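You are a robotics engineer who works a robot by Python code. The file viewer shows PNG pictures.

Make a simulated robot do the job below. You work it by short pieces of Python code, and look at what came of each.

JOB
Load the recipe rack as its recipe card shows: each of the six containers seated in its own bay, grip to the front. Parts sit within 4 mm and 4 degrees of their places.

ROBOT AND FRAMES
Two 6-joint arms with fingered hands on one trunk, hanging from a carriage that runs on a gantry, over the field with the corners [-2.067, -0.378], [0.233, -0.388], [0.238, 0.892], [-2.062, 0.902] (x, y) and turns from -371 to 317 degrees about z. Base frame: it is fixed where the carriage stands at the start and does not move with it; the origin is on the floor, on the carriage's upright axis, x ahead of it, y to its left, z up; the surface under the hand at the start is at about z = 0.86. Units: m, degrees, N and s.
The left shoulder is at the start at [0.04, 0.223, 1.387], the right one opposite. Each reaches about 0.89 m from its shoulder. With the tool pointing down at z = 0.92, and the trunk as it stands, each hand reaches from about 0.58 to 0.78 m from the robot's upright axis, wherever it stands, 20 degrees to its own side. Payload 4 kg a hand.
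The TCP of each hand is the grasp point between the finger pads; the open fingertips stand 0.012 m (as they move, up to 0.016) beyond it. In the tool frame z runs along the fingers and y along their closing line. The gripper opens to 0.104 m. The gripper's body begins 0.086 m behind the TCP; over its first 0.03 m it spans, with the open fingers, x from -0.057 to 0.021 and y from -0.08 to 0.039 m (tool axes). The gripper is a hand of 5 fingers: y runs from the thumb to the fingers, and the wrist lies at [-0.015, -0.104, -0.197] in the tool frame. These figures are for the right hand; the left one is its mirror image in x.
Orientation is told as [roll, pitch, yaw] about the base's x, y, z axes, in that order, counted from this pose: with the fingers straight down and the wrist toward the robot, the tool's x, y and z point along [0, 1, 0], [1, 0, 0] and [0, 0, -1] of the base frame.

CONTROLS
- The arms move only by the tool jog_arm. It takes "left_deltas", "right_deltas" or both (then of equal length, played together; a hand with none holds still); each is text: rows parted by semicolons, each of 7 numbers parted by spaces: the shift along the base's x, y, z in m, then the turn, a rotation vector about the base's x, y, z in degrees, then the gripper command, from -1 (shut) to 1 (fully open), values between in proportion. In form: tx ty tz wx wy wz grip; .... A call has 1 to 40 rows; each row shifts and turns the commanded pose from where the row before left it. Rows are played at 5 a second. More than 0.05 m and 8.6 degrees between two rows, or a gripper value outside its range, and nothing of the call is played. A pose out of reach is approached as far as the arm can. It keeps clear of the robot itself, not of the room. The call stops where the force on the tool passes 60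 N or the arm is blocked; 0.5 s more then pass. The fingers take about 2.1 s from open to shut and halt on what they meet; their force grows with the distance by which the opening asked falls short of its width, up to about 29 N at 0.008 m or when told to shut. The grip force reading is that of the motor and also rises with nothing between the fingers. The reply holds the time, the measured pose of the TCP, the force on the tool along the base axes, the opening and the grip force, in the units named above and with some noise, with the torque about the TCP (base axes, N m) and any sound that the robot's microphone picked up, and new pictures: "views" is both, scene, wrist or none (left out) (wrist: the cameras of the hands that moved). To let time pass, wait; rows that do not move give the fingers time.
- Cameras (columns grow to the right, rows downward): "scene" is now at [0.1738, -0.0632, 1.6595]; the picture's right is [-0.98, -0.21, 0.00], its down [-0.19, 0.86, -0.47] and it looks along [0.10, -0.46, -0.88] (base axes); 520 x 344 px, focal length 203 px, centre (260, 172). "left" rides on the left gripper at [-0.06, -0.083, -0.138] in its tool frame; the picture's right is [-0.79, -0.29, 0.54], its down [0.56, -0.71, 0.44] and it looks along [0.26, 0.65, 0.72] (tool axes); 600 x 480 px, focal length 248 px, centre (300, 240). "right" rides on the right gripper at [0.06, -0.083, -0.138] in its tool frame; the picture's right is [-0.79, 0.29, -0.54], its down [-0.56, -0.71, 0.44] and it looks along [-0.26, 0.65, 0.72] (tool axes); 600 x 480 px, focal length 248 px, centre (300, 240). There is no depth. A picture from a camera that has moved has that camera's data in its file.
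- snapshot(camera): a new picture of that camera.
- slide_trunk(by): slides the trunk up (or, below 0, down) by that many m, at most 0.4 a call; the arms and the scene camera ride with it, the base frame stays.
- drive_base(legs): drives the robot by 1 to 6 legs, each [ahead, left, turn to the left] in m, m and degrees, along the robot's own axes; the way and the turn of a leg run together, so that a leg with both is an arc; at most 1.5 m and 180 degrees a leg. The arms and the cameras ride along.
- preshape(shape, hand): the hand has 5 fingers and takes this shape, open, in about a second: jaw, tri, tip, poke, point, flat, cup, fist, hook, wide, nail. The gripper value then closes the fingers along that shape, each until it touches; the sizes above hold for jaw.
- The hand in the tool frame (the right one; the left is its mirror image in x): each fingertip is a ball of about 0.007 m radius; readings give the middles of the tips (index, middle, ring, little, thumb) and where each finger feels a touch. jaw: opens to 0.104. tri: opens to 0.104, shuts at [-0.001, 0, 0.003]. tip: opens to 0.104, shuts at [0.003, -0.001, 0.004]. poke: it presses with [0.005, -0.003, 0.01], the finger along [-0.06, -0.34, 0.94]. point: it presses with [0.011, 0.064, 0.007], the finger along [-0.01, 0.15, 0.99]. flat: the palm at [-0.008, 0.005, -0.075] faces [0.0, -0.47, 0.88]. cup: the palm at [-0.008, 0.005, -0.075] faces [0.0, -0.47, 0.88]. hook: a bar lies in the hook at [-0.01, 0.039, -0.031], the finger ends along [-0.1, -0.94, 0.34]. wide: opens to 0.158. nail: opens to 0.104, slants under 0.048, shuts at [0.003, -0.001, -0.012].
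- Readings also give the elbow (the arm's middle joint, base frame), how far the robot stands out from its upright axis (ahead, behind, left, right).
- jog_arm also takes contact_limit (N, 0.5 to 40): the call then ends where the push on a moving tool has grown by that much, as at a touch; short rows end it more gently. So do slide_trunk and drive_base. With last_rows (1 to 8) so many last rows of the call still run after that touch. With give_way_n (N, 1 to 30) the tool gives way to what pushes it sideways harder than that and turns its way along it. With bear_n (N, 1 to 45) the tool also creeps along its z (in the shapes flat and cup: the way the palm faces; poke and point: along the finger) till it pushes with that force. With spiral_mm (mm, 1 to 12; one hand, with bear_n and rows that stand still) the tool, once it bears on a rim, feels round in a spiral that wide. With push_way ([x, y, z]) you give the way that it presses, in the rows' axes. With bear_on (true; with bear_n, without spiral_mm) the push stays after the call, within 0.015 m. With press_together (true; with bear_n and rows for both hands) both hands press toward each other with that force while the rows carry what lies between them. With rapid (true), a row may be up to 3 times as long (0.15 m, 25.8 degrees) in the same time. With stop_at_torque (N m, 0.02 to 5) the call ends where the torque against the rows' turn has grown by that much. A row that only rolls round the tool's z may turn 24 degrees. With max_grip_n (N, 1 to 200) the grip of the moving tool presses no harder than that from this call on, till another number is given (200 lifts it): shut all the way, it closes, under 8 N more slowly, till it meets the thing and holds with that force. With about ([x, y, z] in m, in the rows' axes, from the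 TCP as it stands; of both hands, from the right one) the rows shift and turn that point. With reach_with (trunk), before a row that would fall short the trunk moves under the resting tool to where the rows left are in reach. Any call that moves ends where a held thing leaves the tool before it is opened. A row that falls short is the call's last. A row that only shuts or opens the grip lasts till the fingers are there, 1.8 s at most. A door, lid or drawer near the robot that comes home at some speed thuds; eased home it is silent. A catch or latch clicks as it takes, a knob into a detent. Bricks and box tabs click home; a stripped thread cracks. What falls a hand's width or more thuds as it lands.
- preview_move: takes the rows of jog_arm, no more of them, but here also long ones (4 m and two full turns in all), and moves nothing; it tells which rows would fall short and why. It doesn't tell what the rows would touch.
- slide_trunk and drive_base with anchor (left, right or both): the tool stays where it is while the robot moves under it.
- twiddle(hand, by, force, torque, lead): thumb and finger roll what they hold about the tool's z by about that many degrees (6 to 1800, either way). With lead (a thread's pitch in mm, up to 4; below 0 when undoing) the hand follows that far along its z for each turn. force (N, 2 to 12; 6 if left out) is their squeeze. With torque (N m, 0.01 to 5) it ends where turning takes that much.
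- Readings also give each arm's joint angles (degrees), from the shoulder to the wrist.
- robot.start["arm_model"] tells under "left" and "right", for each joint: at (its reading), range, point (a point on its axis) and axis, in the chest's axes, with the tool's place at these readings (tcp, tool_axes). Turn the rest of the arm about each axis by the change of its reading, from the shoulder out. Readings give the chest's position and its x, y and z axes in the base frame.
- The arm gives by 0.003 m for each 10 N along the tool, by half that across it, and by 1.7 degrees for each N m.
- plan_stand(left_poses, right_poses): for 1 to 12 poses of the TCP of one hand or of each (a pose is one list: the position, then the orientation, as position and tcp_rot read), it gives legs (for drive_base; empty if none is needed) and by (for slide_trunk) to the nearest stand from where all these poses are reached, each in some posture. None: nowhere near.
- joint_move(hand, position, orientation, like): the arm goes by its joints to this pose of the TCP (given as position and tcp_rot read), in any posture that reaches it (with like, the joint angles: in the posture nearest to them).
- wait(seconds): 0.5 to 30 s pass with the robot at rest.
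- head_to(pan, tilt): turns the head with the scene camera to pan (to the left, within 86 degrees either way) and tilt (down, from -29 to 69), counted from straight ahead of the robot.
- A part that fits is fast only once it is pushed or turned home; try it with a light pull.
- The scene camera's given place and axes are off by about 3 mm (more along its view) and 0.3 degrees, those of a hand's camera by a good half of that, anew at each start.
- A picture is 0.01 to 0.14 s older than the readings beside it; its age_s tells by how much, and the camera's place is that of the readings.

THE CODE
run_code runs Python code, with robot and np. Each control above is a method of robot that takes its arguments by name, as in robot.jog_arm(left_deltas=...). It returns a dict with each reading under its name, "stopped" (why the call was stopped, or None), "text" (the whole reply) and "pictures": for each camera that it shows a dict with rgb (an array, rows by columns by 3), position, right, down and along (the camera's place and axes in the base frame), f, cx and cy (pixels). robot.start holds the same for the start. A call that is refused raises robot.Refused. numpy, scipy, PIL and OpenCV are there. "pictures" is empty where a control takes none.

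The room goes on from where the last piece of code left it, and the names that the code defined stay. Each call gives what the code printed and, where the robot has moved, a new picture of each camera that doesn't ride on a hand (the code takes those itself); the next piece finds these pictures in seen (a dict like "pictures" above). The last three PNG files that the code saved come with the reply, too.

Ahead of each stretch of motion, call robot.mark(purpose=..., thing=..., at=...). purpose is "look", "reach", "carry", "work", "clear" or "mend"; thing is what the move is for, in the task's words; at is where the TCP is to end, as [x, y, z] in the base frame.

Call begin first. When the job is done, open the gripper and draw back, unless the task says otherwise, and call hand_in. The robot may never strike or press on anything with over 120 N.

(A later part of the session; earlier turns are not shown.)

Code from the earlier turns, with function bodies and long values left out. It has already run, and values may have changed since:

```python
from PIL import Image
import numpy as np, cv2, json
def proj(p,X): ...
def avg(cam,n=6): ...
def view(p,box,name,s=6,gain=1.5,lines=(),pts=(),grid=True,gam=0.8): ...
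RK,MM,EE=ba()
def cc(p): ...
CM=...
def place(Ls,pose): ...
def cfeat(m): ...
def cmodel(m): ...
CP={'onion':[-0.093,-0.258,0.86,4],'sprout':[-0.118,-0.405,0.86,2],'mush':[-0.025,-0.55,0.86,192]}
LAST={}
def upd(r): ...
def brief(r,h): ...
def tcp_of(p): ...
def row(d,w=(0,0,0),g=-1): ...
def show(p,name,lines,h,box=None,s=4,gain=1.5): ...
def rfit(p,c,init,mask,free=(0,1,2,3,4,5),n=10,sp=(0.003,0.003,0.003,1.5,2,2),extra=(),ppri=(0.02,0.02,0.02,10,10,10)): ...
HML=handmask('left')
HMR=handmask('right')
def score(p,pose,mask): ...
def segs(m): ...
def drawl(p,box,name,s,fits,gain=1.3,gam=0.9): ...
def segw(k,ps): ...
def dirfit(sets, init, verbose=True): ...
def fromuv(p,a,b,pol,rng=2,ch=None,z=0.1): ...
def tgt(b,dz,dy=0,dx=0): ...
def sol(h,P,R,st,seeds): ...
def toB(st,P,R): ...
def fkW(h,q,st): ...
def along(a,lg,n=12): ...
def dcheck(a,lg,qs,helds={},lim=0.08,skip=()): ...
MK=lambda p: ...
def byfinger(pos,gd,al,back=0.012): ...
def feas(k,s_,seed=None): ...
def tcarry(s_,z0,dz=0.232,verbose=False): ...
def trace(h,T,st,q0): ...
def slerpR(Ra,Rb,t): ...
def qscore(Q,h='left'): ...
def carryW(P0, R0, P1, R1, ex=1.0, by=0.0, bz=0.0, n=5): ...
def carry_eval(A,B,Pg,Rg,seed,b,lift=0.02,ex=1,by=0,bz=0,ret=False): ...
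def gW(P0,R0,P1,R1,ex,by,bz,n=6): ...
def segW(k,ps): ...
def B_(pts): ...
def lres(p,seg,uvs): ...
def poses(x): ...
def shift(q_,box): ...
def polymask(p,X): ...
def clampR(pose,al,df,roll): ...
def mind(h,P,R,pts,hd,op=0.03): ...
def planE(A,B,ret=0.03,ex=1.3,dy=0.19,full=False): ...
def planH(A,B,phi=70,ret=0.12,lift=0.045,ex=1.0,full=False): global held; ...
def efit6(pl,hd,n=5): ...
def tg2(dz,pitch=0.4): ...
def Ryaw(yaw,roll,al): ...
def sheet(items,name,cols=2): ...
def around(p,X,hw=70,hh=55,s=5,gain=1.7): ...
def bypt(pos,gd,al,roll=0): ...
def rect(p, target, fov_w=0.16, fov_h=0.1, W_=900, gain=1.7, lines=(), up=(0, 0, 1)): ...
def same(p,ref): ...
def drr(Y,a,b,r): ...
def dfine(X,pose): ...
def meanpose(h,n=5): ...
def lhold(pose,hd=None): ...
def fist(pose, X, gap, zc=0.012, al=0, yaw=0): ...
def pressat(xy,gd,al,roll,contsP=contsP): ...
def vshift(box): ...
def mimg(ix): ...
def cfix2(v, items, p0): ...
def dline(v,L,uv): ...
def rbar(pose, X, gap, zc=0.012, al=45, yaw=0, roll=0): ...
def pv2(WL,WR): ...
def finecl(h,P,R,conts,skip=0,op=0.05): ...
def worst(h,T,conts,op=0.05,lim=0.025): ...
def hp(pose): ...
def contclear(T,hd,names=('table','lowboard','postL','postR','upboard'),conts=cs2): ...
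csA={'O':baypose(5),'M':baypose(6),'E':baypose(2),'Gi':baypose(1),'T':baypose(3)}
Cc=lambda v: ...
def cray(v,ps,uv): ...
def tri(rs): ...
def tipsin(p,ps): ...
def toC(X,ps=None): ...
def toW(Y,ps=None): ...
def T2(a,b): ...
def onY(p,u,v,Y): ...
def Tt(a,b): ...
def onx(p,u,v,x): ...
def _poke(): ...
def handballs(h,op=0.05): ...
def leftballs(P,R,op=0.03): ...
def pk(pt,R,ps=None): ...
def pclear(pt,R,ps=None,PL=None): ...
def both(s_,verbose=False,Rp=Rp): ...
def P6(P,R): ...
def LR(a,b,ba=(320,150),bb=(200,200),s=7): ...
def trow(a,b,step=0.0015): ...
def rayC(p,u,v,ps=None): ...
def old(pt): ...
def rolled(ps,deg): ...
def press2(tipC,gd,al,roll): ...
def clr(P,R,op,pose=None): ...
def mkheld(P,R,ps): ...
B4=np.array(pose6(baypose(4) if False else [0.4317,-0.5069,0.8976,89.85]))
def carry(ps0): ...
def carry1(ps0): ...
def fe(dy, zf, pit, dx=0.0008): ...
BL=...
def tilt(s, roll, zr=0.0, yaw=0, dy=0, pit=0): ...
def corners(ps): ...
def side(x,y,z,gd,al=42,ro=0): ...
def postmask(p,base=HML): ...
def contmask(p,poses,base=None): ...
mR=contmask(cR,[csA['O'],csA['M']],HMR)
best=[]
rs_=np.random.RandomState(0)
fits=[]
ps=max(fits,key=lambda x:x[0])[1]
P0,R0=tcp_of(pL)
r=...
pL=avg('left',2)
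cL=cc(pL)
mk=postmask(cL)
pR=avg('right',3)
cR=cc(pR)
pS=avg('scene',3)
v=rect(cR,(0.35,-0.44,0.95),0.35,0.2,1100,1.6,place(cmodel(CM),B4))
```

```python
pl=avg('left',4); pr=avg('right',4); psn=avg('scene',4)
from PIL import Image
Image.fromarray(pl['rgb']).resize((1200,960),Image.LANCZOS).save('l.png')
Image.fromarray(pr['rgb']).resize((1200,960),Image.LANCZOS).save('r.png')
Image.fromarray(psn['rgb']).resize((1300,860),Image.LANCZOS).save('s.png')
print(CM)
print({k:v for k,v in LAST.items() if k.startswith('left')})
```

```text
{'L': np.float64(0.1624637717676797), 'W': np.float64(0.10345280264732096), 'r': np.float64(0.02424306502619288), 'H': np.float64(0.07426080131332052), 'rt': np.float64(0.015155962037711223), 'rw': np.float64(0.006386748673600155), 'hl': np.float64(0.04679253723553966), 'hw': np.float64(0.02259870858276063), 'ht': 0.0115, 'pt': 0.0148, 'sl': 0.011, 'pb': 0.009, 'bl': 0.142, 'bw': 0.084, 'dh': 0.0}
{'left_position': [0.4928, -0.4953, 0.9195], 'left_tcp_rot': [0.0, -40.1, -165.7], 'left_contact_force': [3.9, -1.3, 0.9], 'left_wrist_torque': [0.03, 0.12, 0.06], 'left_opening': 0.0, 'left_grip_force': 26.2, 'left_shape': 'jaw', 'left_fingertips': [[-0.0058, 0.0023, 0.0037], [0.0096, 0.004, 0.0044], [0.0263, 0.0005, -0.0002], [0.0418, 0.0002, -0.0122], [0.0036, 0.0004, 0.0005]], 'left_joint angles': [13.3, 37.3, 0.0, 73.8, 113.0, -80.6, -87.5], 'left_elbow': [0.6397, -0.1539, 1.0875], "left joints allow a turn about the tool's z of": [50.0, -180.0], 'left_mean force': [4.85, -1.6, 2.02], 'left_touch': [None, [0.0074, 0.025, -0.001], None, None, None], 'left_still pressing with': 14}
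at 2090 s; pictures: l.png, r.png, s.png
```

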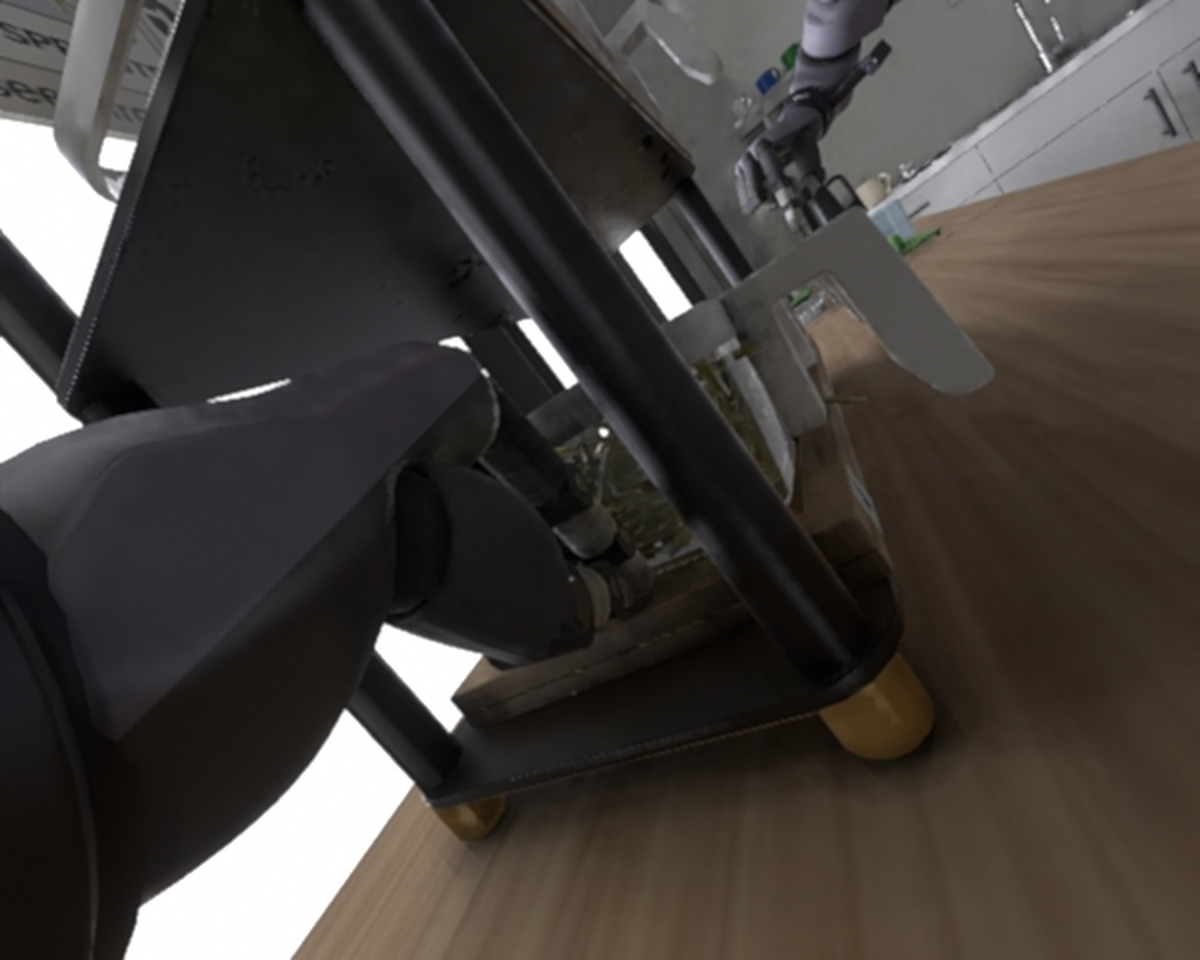

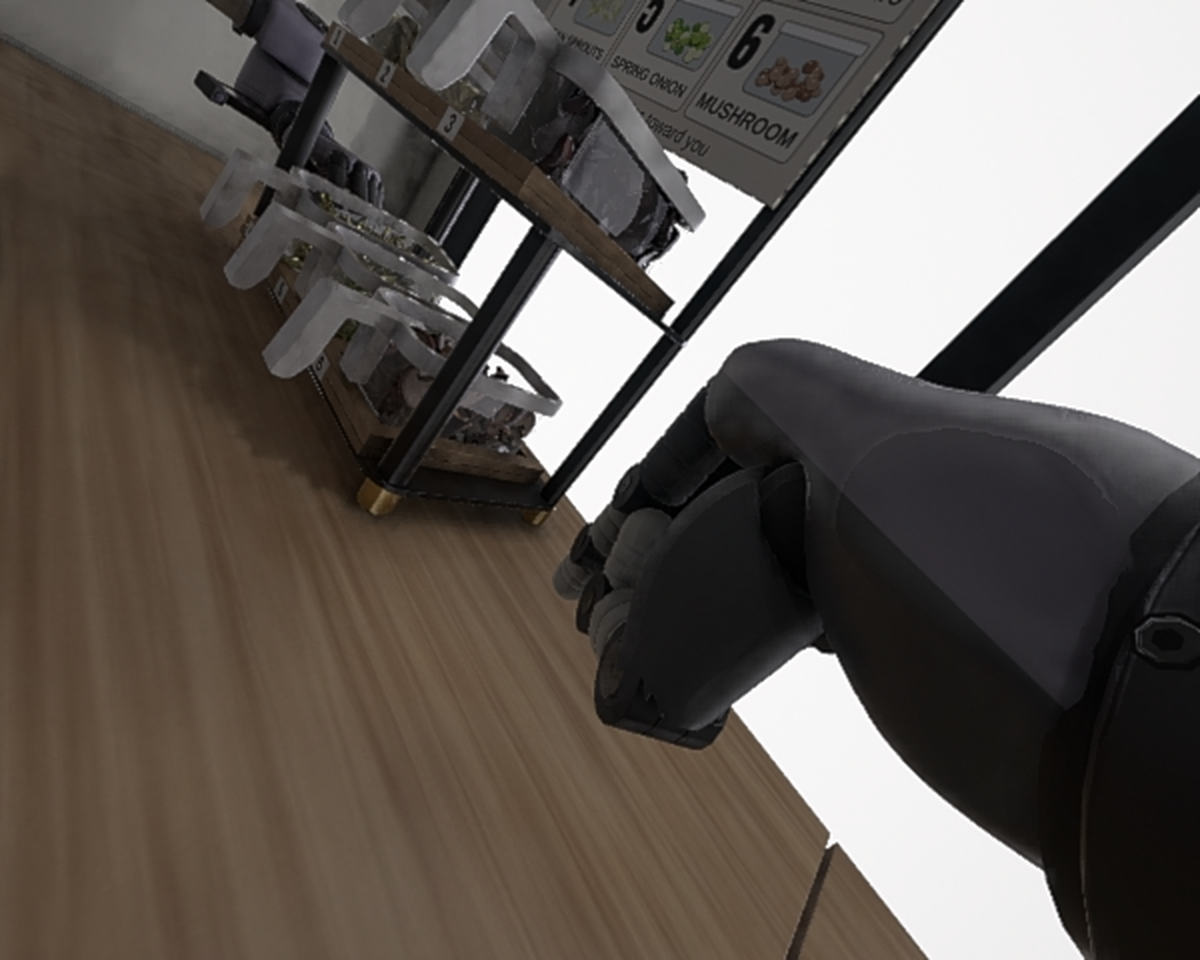

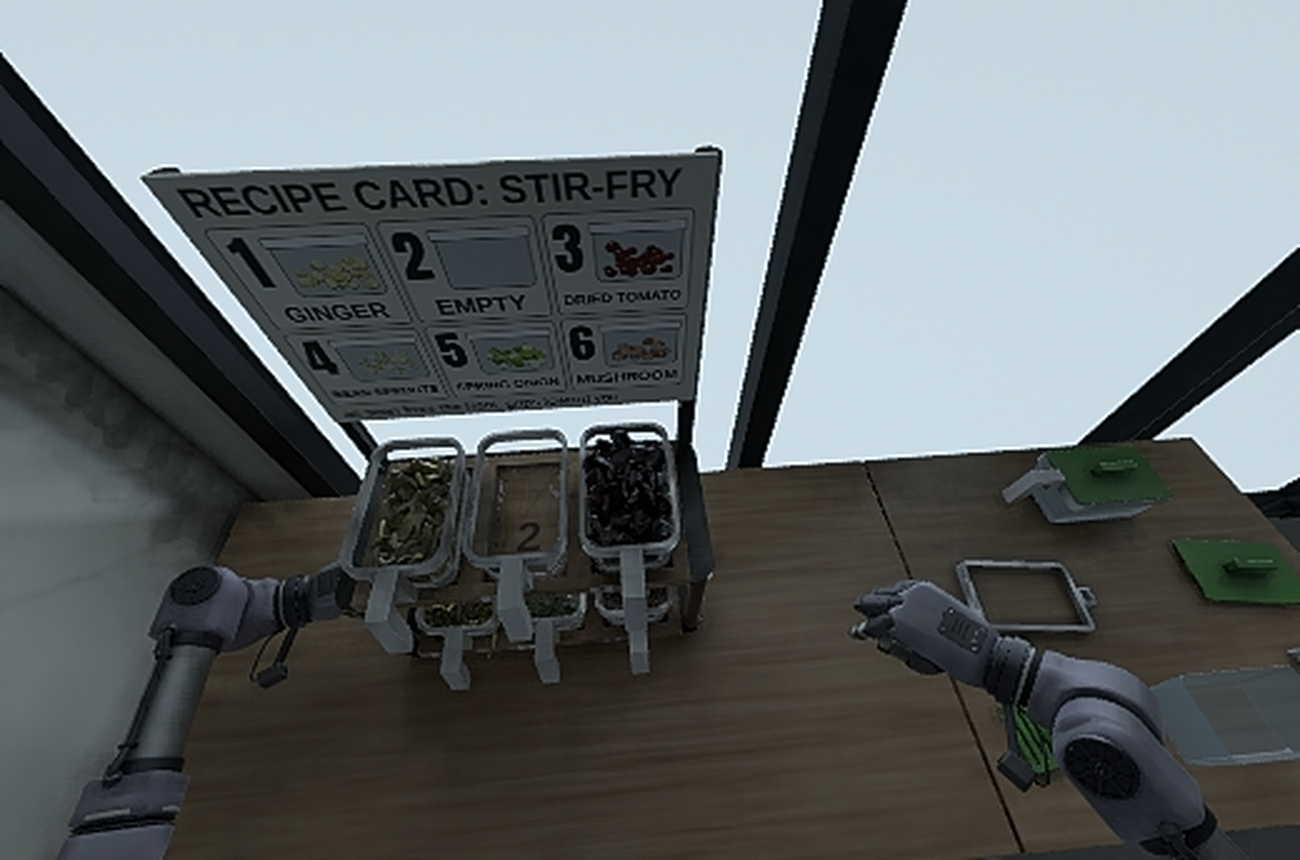

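```python
print(CP)
def ov(ps,col): return [(L,col) for L in place(cmodel(CM),ps)]
view(cc(pl),(220,90,520,390),'l.png',4,2.2,[(BL,(0,255,0))] if isinstance(BL,np.ndarray) else [])
view(cc(pr),(90,50,300,220),'r.png',6,1.8,[])
```

```text
{'sprout': [0.4335, -0.505, 0.901, 88.0], 'onion': [np.float64(0.31507850071273924), np.float64(-0.5065982755866539), np.float64(0.8985830830498922), np.float64(89.85153591582166)], 'mush': [np.float64(0.1984550376534905), np.float64(-0.5062960816984634), np.float64(0.8985830830498922), np.float64(89.85153591582166)], 'tomato': [np.float64(0.1984550376534905), np.float64(-0.5062960816984634), np.float64(1.0882918469758838), np.float64(89.85153591582166)], 'ginger': [np.float64(0.431701963771988), np.float64(-0.5069004694748445), np.float64(1.0882918469758838), np.float64(89.85153591582166)], 'empty': [np.float64(0.31507850071273924), np.float64(-0.5065982755866539), np.float64(1.0882918469758838), np.float64(89.85153591582166)]}
at 2090 s; pictures: l.png, r.png
```

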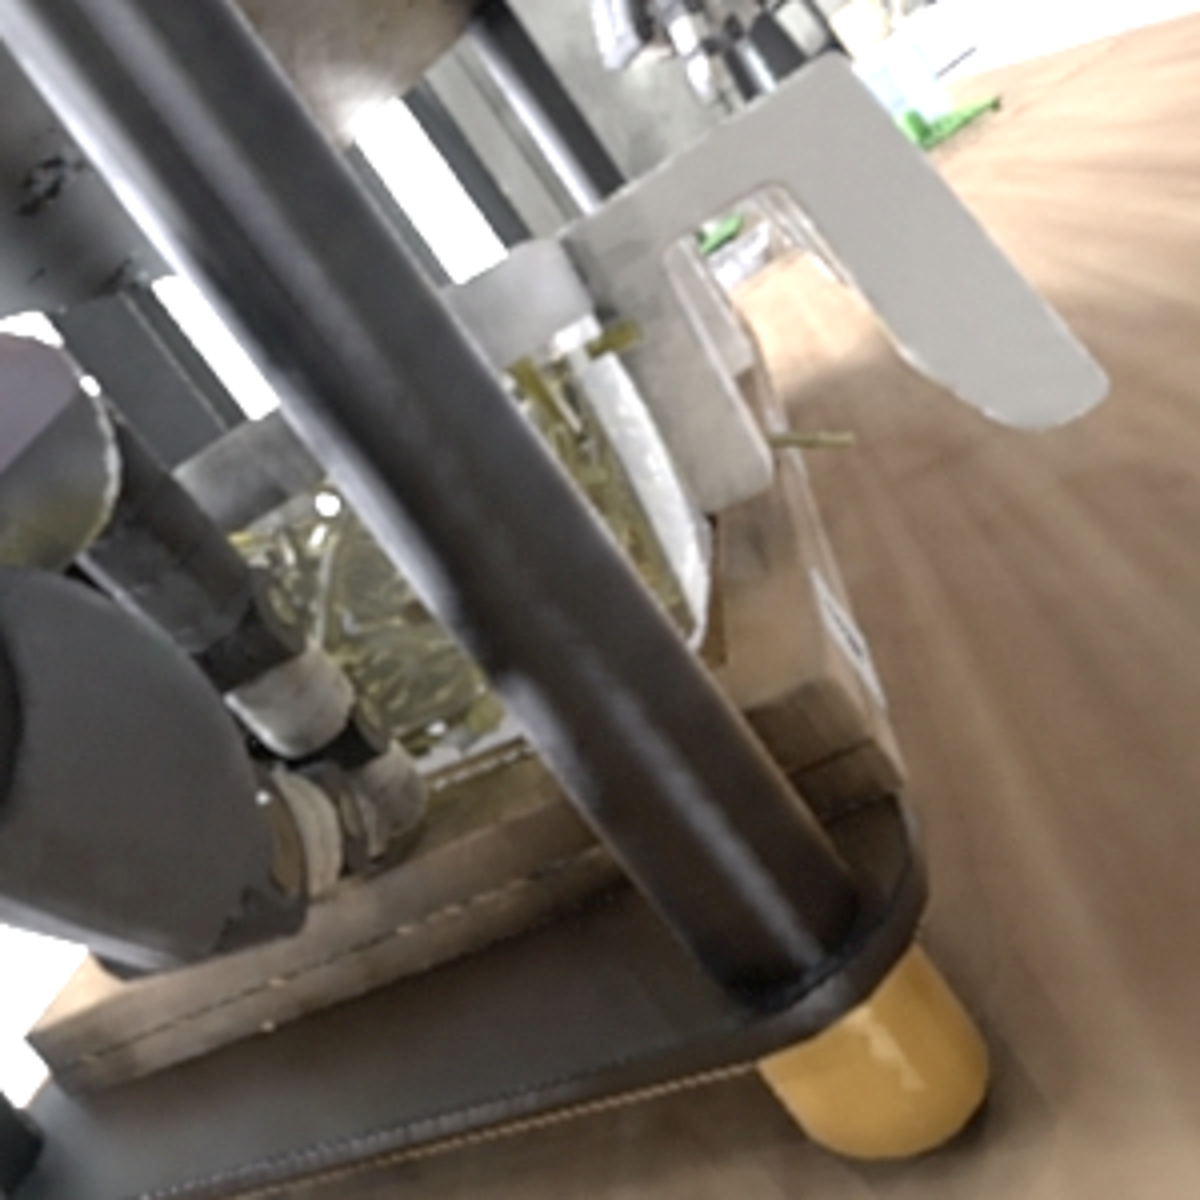

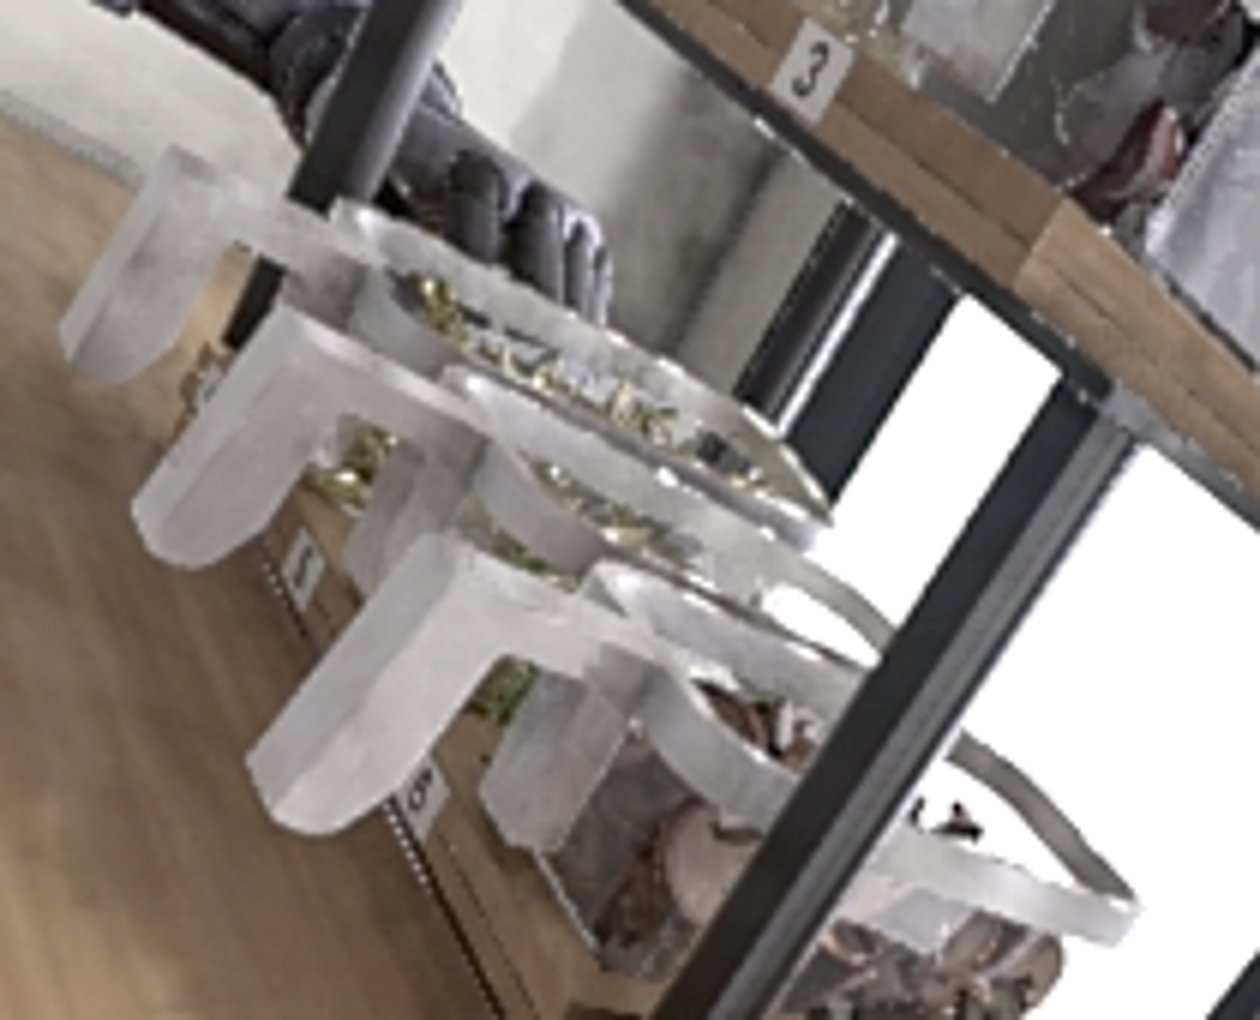

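```python
robot.mark(purpose="mend",thing="bean sprouts container",at=[0.496,-0.4953,0.9195])
r=upd(robot.jog_arm(left_deltas='; '.join([row((0.001,0,0))]*3+[row((0,0,0))]*3))); brief(r,'left')
pl=avg('left',4); pr=avg('right',4)
view(cc(pl),(220,90,520,390),'l.png',4,2.2,[])
view(cc(pr),(90,50,300,220),'r.png',6,1.8,[])
```

```text
stopped None | t 2092.0 {'position': [0.4924, -0.494, 0.9179], 'tcp_rot': [0.0, -40.1, -165.8], 'contact_force': [1.4, -1.8, 3.0], 'mean force': [1.23, -1.14, 2.26], 'wrist_torque': [0.04, 0.07, 0.02], 'opening': 0.0, 'grip_force': 26.2, 'shape': 'jaw', 'fingertips': [[-0.0058, 0.0023, 0.0037], [0.01, 0.0044, 0.0035], [0.0263, 0.0005, -0.0002], [0.0418, 0.0002, -0.0122], [0.0027, 0.0013, -0.0003]], 'touch': [None, [0.0079, 0.0262, -0.0001], None, None, None], 'joint angles': [13.4, 37.3, 0.0, 73.4, 113.1, -81.0, -87.8], "joints allow a turn about the tool's z of": [50.0, -180.0]}
["left joints allow a turn about the tool's z of: [50.0, -180.0]"]
at 2097 s; pictures: scene, l.png, r.png
```

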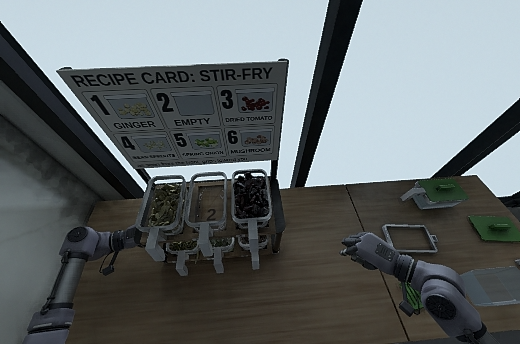

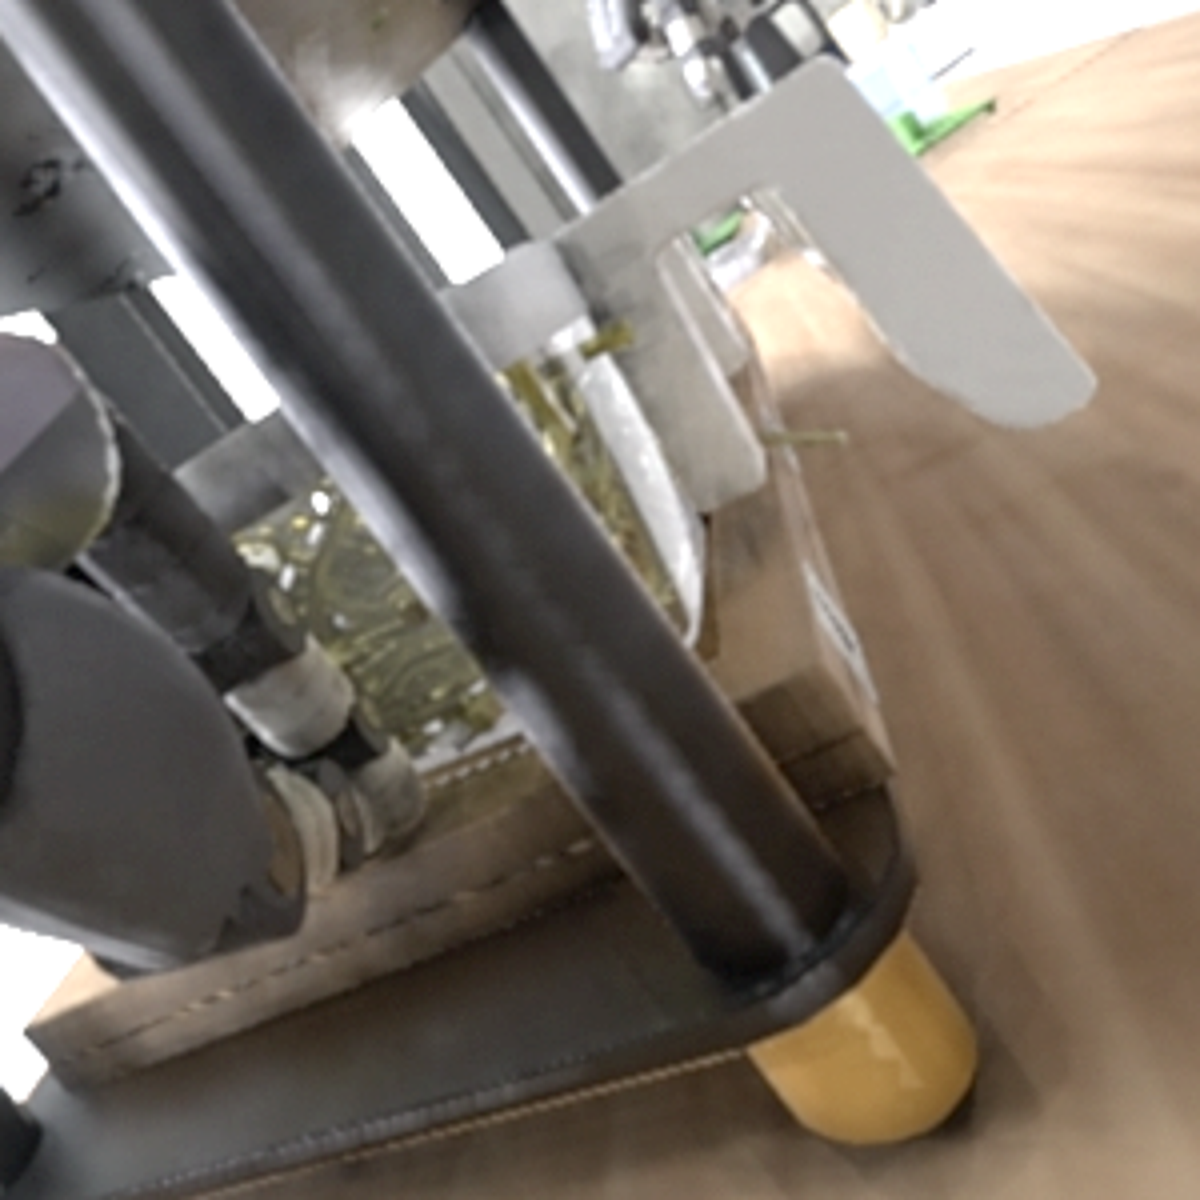

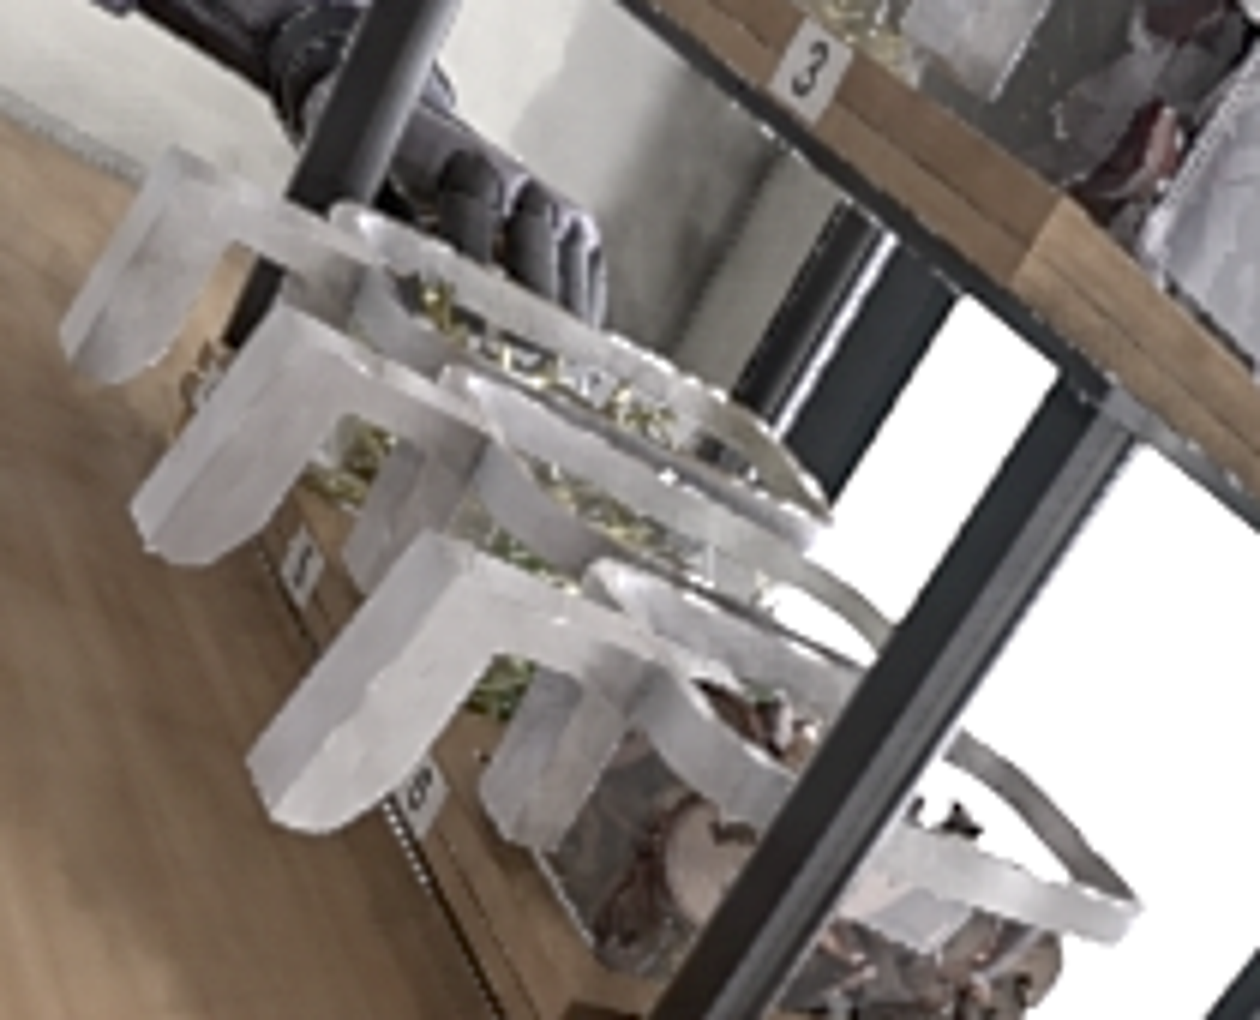

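```python
r=upd(robot.jog_arm(left_deltas='; '.join([row((0.00125,0,0.0003))]*4+[row((0,0,0))]*3))); brief(r,'left')
pl=avg('left',4); pr=avg('right',4)
view(cc(pl),(220,90,520,390),'l.png',4,2.2,[])
view(cc(pr),(90,50,300,220),'r.png',6,1.8,[])
```

```text
stopped None | t 2103.3 {'position': [0.4984, -0.495, 0.9171], 'tcp_rot': [-0.1, -40.0, -165.8], 'contact_force': [2.4, 0.2, 0.1], 'mean force': [1.85, 0.76, -0.75], 'wrist_torque': [-0.01, -0.01, -0.01], 'opening': 0.0, 'grip_force': 16.2, 'shape': 'jaw', 'fingertips': [[-0.0051, -0.0008, 0.0027], [0.0103, 0.0056, 0.0049], [0.0263, 0.0005, -0.0002], [0.0418, 0.0002, -0.0122], [0.0041, -0.0003, 0.0013]], 'joint angles': [13.9, 37.7, 0.0, 72.4, 113.2, -81.6, -88.3], "joints allow a turn about the tool's z of": [50.0, -180.0]}
["left joints allow a turn about the tool's z of: [50.0, -180.0]"]
at 2108 s; pictures: scene, l.png, r.png
```

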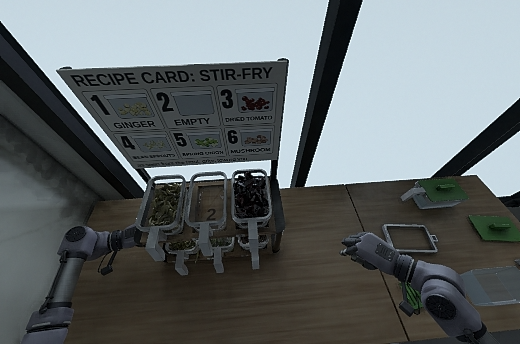

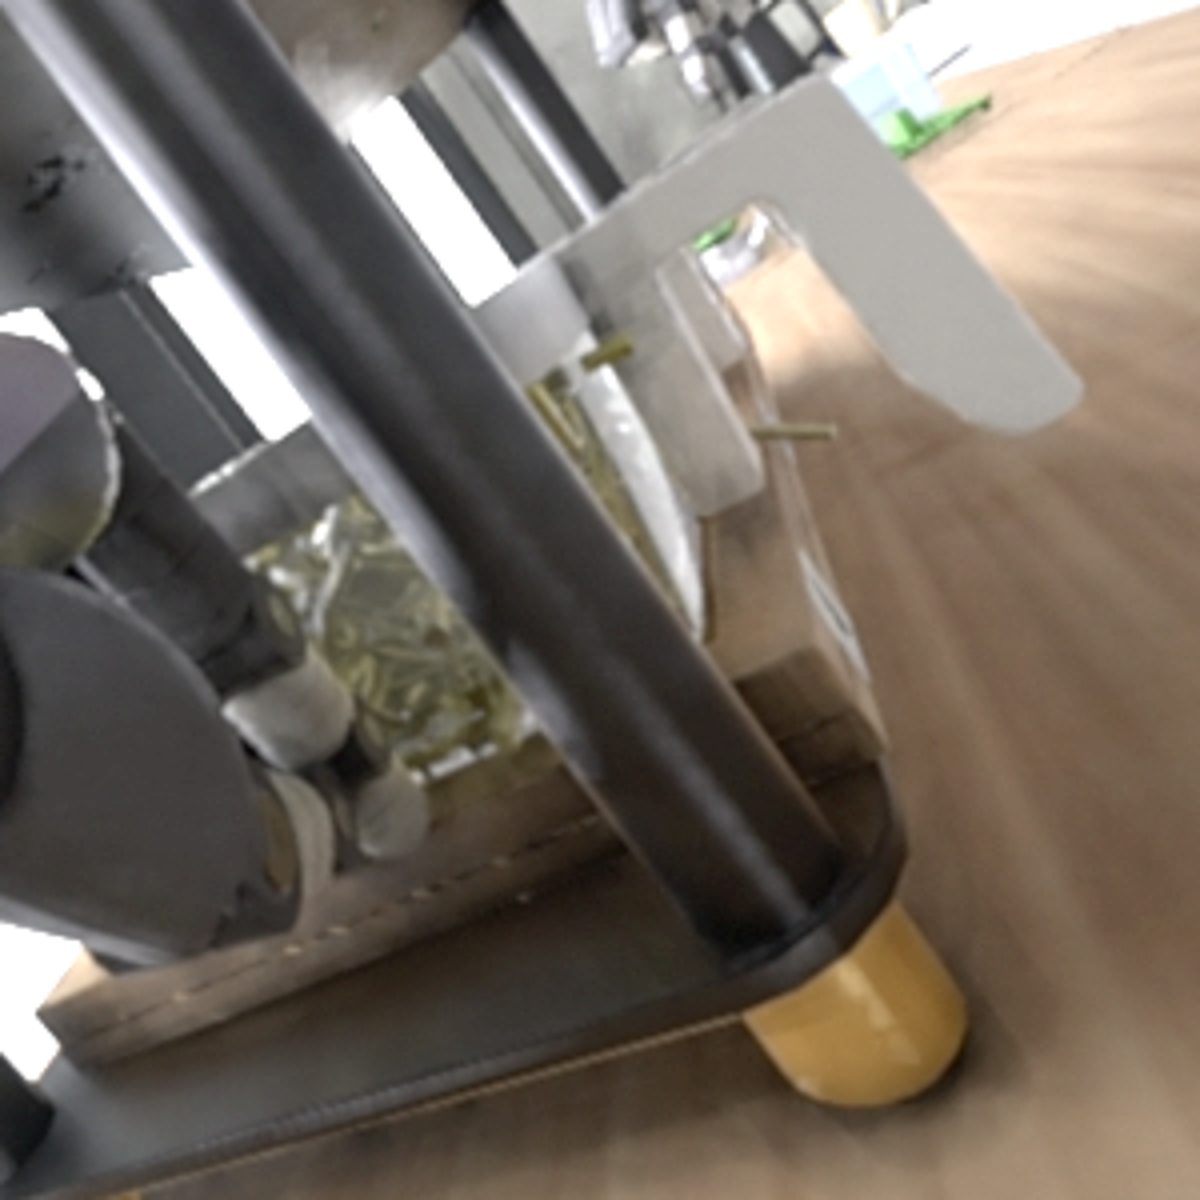

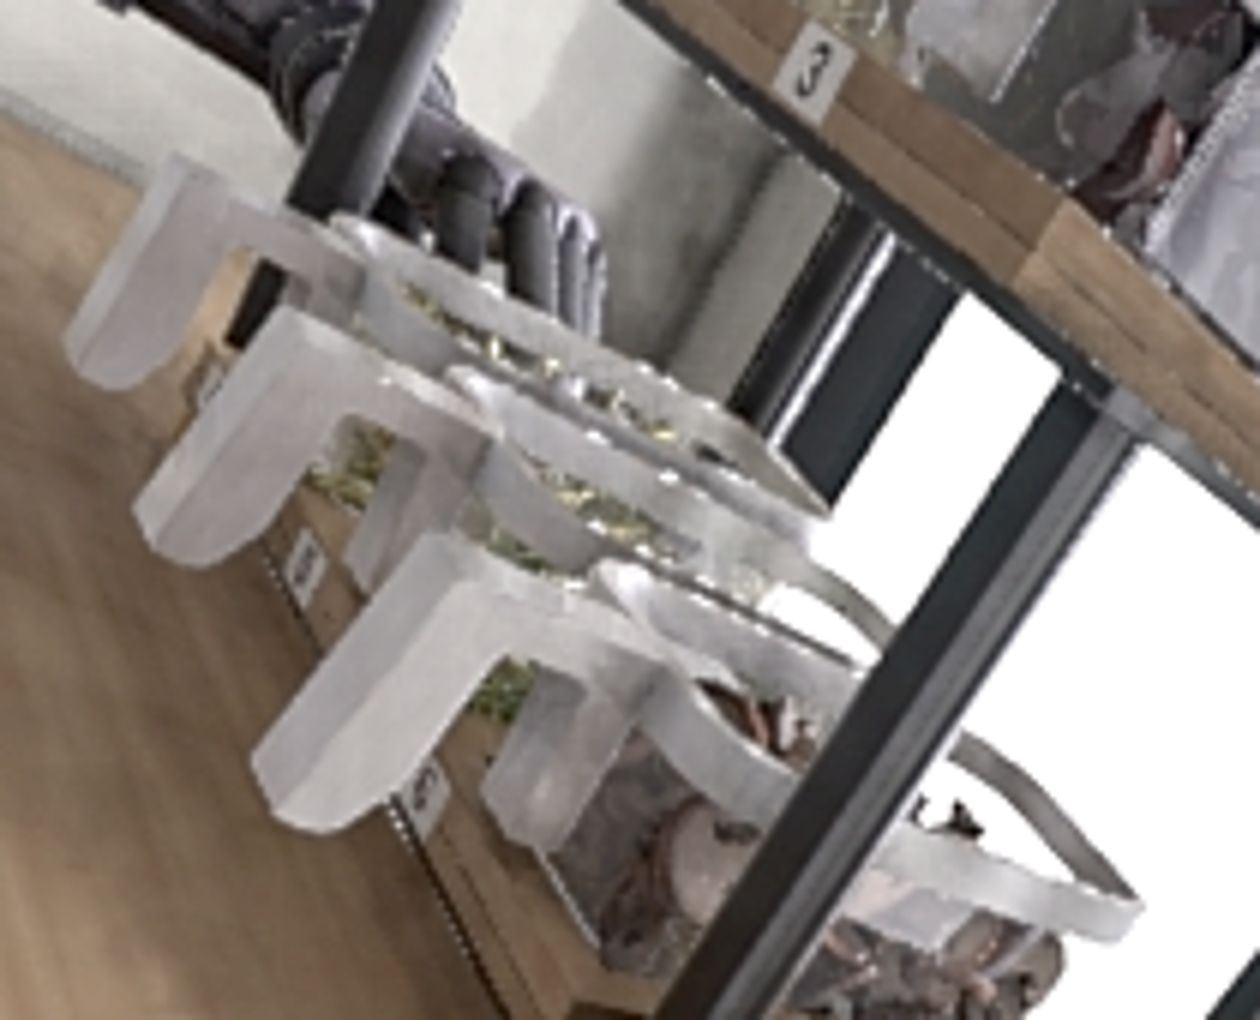

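```python
print(csA)
psn=avg('scene',6)
plc,prc,psc=cc(pl),cc(pr),cc(psn)
mL=postmask(plc)|HML
mR=contmask(prc,[csA['O'],csA['M']],HMR)
for init in ([0.433,-0.509,0.903,89.8,3,-3],[0.433,-0.508,0.901,89.8,2,0]):
    f=rfit(plc,'sprout',init,mL,n=10,extra=[(prc,'sprout',mR)]); corners(f)
fs=f
view(plc,(220,90,520,390),'l.png',4,2.2,ov(fs,(255,0,0)))
view(prc,(90,50,300,220),'r.png',6,1.8,ov(fs,(255,0,0)))
view(psc,(140,215,290,290),'s.png',8,2.0,ov(fs,(255,0,0)))
```

```text
{'O': [np.float64(0.31507850071273924), np.float64(-0.5065982755866539), np.float64(0.8975830830498922), np.float64(89.85153591582166)], 'M': [np.float64(0.1984550376534905), np.float64(-0.5062960816984634), np.float64(0.8975830830498922), np.float64(89.85153591582166)], 'E': [np.float64(0.31507850071273924), np.float64(-0.5065982755866539), np.float64(1.0882918469758838), np.float64(89.85153591582166)], 'Gi': [np.float64(0.431701963771988), np.float64(-0.5069004694748445), np.float64(1.0882918469758838), np.float64(89.85153591582166)], 'T': [np.float64(0.1984550376534905), np.float64(-0.5062960816984634), np.float64(1.0882918469758838), np.float64(89.85153591582166)]}
  fit sprout [ 0.428  -0.511   0.903  89.1613  3.6872  0.2988] score 59
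FR FL BR BL [array([-2.9, -3.7,  1.1]), array([-2.9, -4.7,  0.6]), array([-4.6, -3.4, 10.2]), array([-4.6, -4.4,  9.7])]
  fit sprout [ 0.4279 -0.511   0.903  89.1152  3.6949  0.2993] score 58
FR FL BR BL [array([-2.8, -3.7,  1.1]), array([-2.9, -4.8,  0.6]), array([-4.7, -3.4, 10.2]), array([-4.7, -4.5,  9.8])]
at 2115 s; pictures: l.png, r.png, s.png
```

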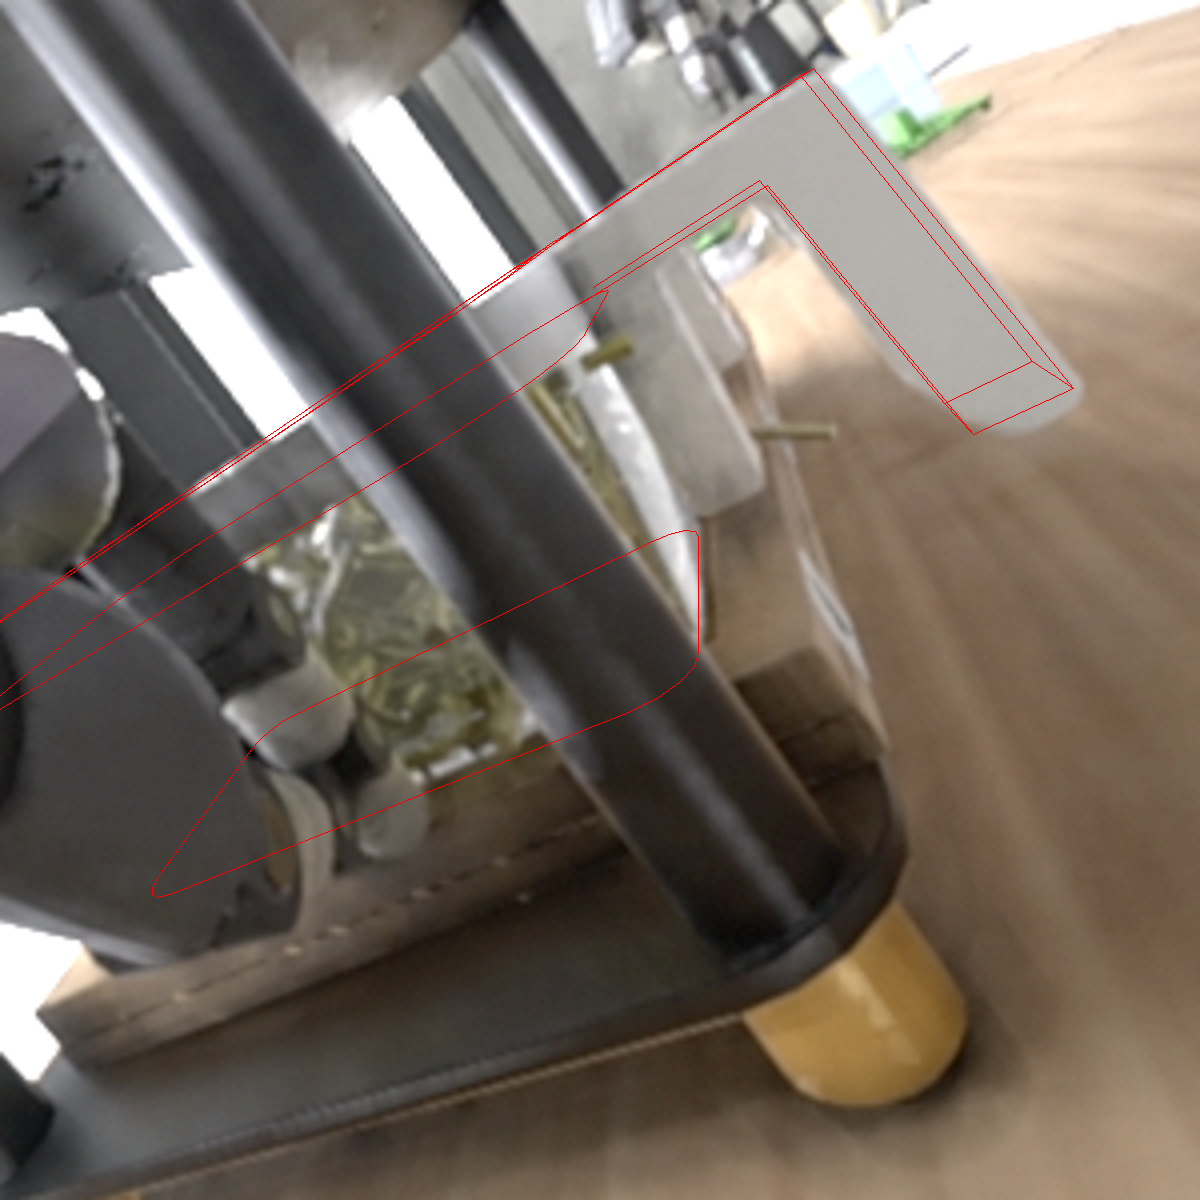

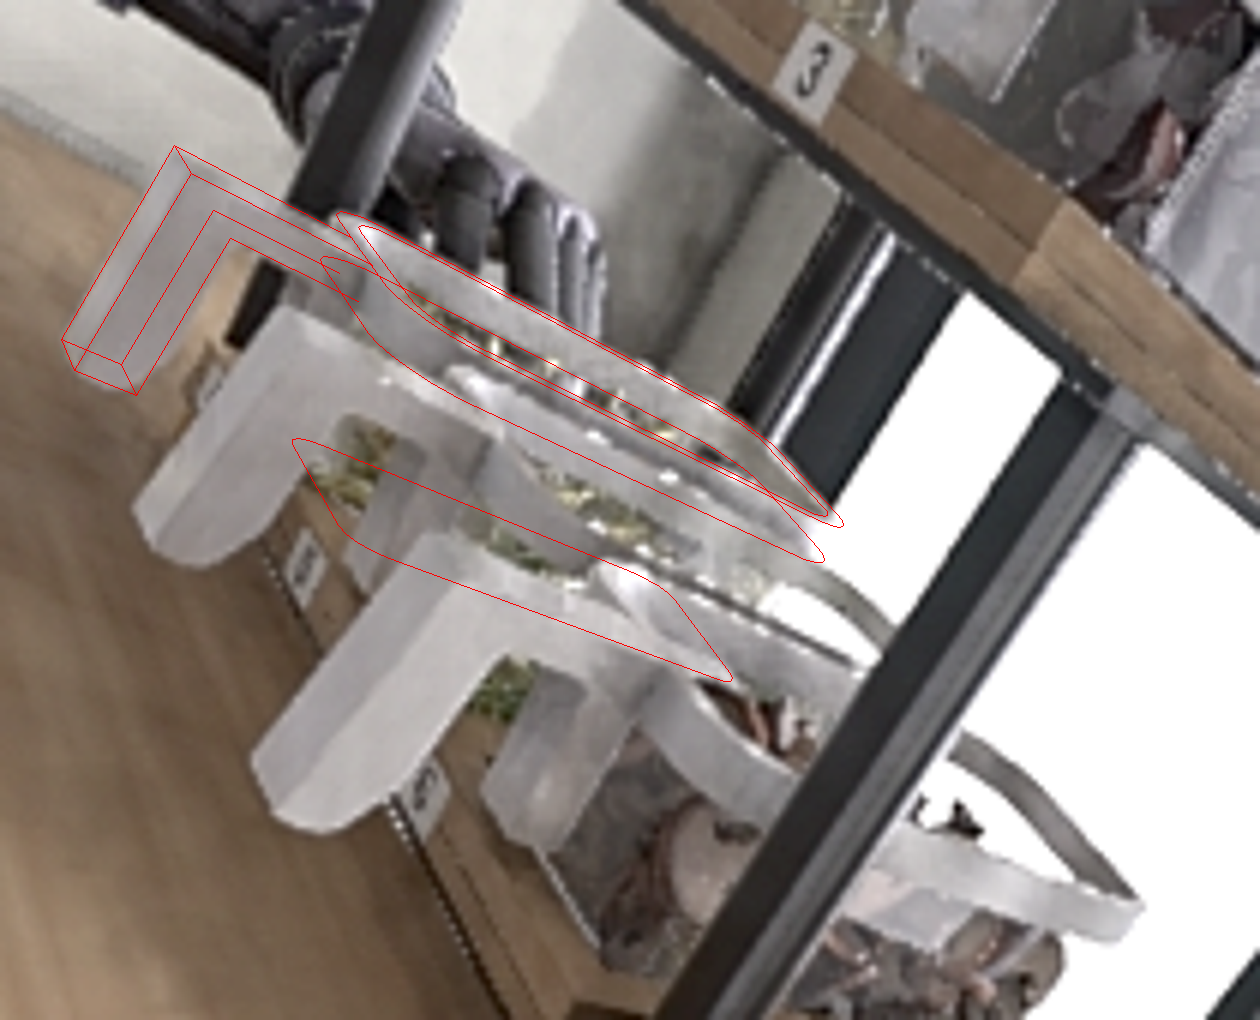

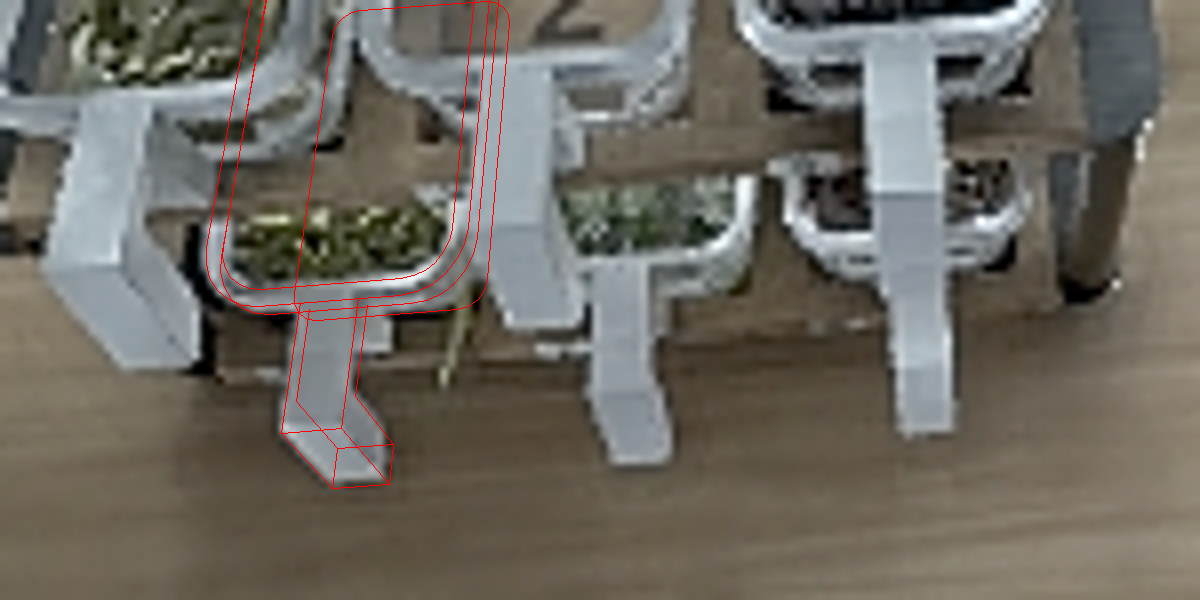

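```python
r=upd(robot.jog_arm(left_deltas='; '.join([row((0.00125,0,0.001))]*4+[row((0,0,0))]*4))); brief(r,'left')
pl=avg('left',4); pr=avg('right',4); psn=avg('scene',6)
plc,prc,psc=cc(pl),cc(pr),cc(psn)
mL=postmask(plc)|HML
mR=contmask(prc,[csA['O'],csA['M']],HMR)
for init in (fs,[0.433,-0.508,0.901,89.8,2,0]):
    f=rfit(plc,'sprout',init,mL,n=10,extra=[(prc,'sprout',mR)]); corners(f)
view(plc,(220,90,520,390),'l.png',4,2.2,ov(fs,(255,0,0)))
view(prc,(90,50,300,220),'r.png',6,1.8,ov(fs,(255,0,0)))
view(psc,(140,215,290,290),'s.png',8,2.0,ov(fs,(255,0,0)))
```

```text
stopped None | t 2121.3 {'position': [0.503, -0.4936, 0.9236], 'tcp_rot': [0.0, -40.0, -165.8], 'contact_force': [-0.2, 0.4, 0.1], 'mean force': [-0.1, 0.2, -0.03], 'wrist_torque': [-0.03, -0.04, -0.01], 'opening': 0.0, 'grip_force': 26.1, 'shape': 'jaw', 'fingertips': [[-0.0051, -0.0031, 0.0015], [0.0097, 0.007, 0.0052], [0.0263, 0.0005, -0.0002], [0.0418, 0.0002, -0.0122], [0.0037, 0.0016, -0.0004]], 'joint angles': [13.6, 38.6, 0.0, 73.0, 114.1, -81.6, -87.9], "joints allow a turn about the tool's z of": [50.0, -180.0]}
["left joints allow a turn about the tool's z of: [50.0, -180.0]"]
  fit sprout [ 0.4252 -0.5094  0.9034 90.0701  3.2734  0.8152] score 63
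FR FL BR BL [array([-6.7, -2.8,  2.4]), array([-6.7, -2.5,  1.2]), array([-6.2, -2.5, 10.5]), array([-6.2, -2.3,  9.3])]
  fit sprout [ 0.4252 -0.5094  0.9034 90.0462  3.2707  0.8081] score 63
FR FL BR BL [array([-6.7, -2.7,  2.4]), array([-6.7, -2.5,  1.2]), array([-6.2, -2.5, 10.5]), array([-6.3, -2.3,  9.3])]
at 2130 s; pictures: scene, l.png, r.png, s.png
```

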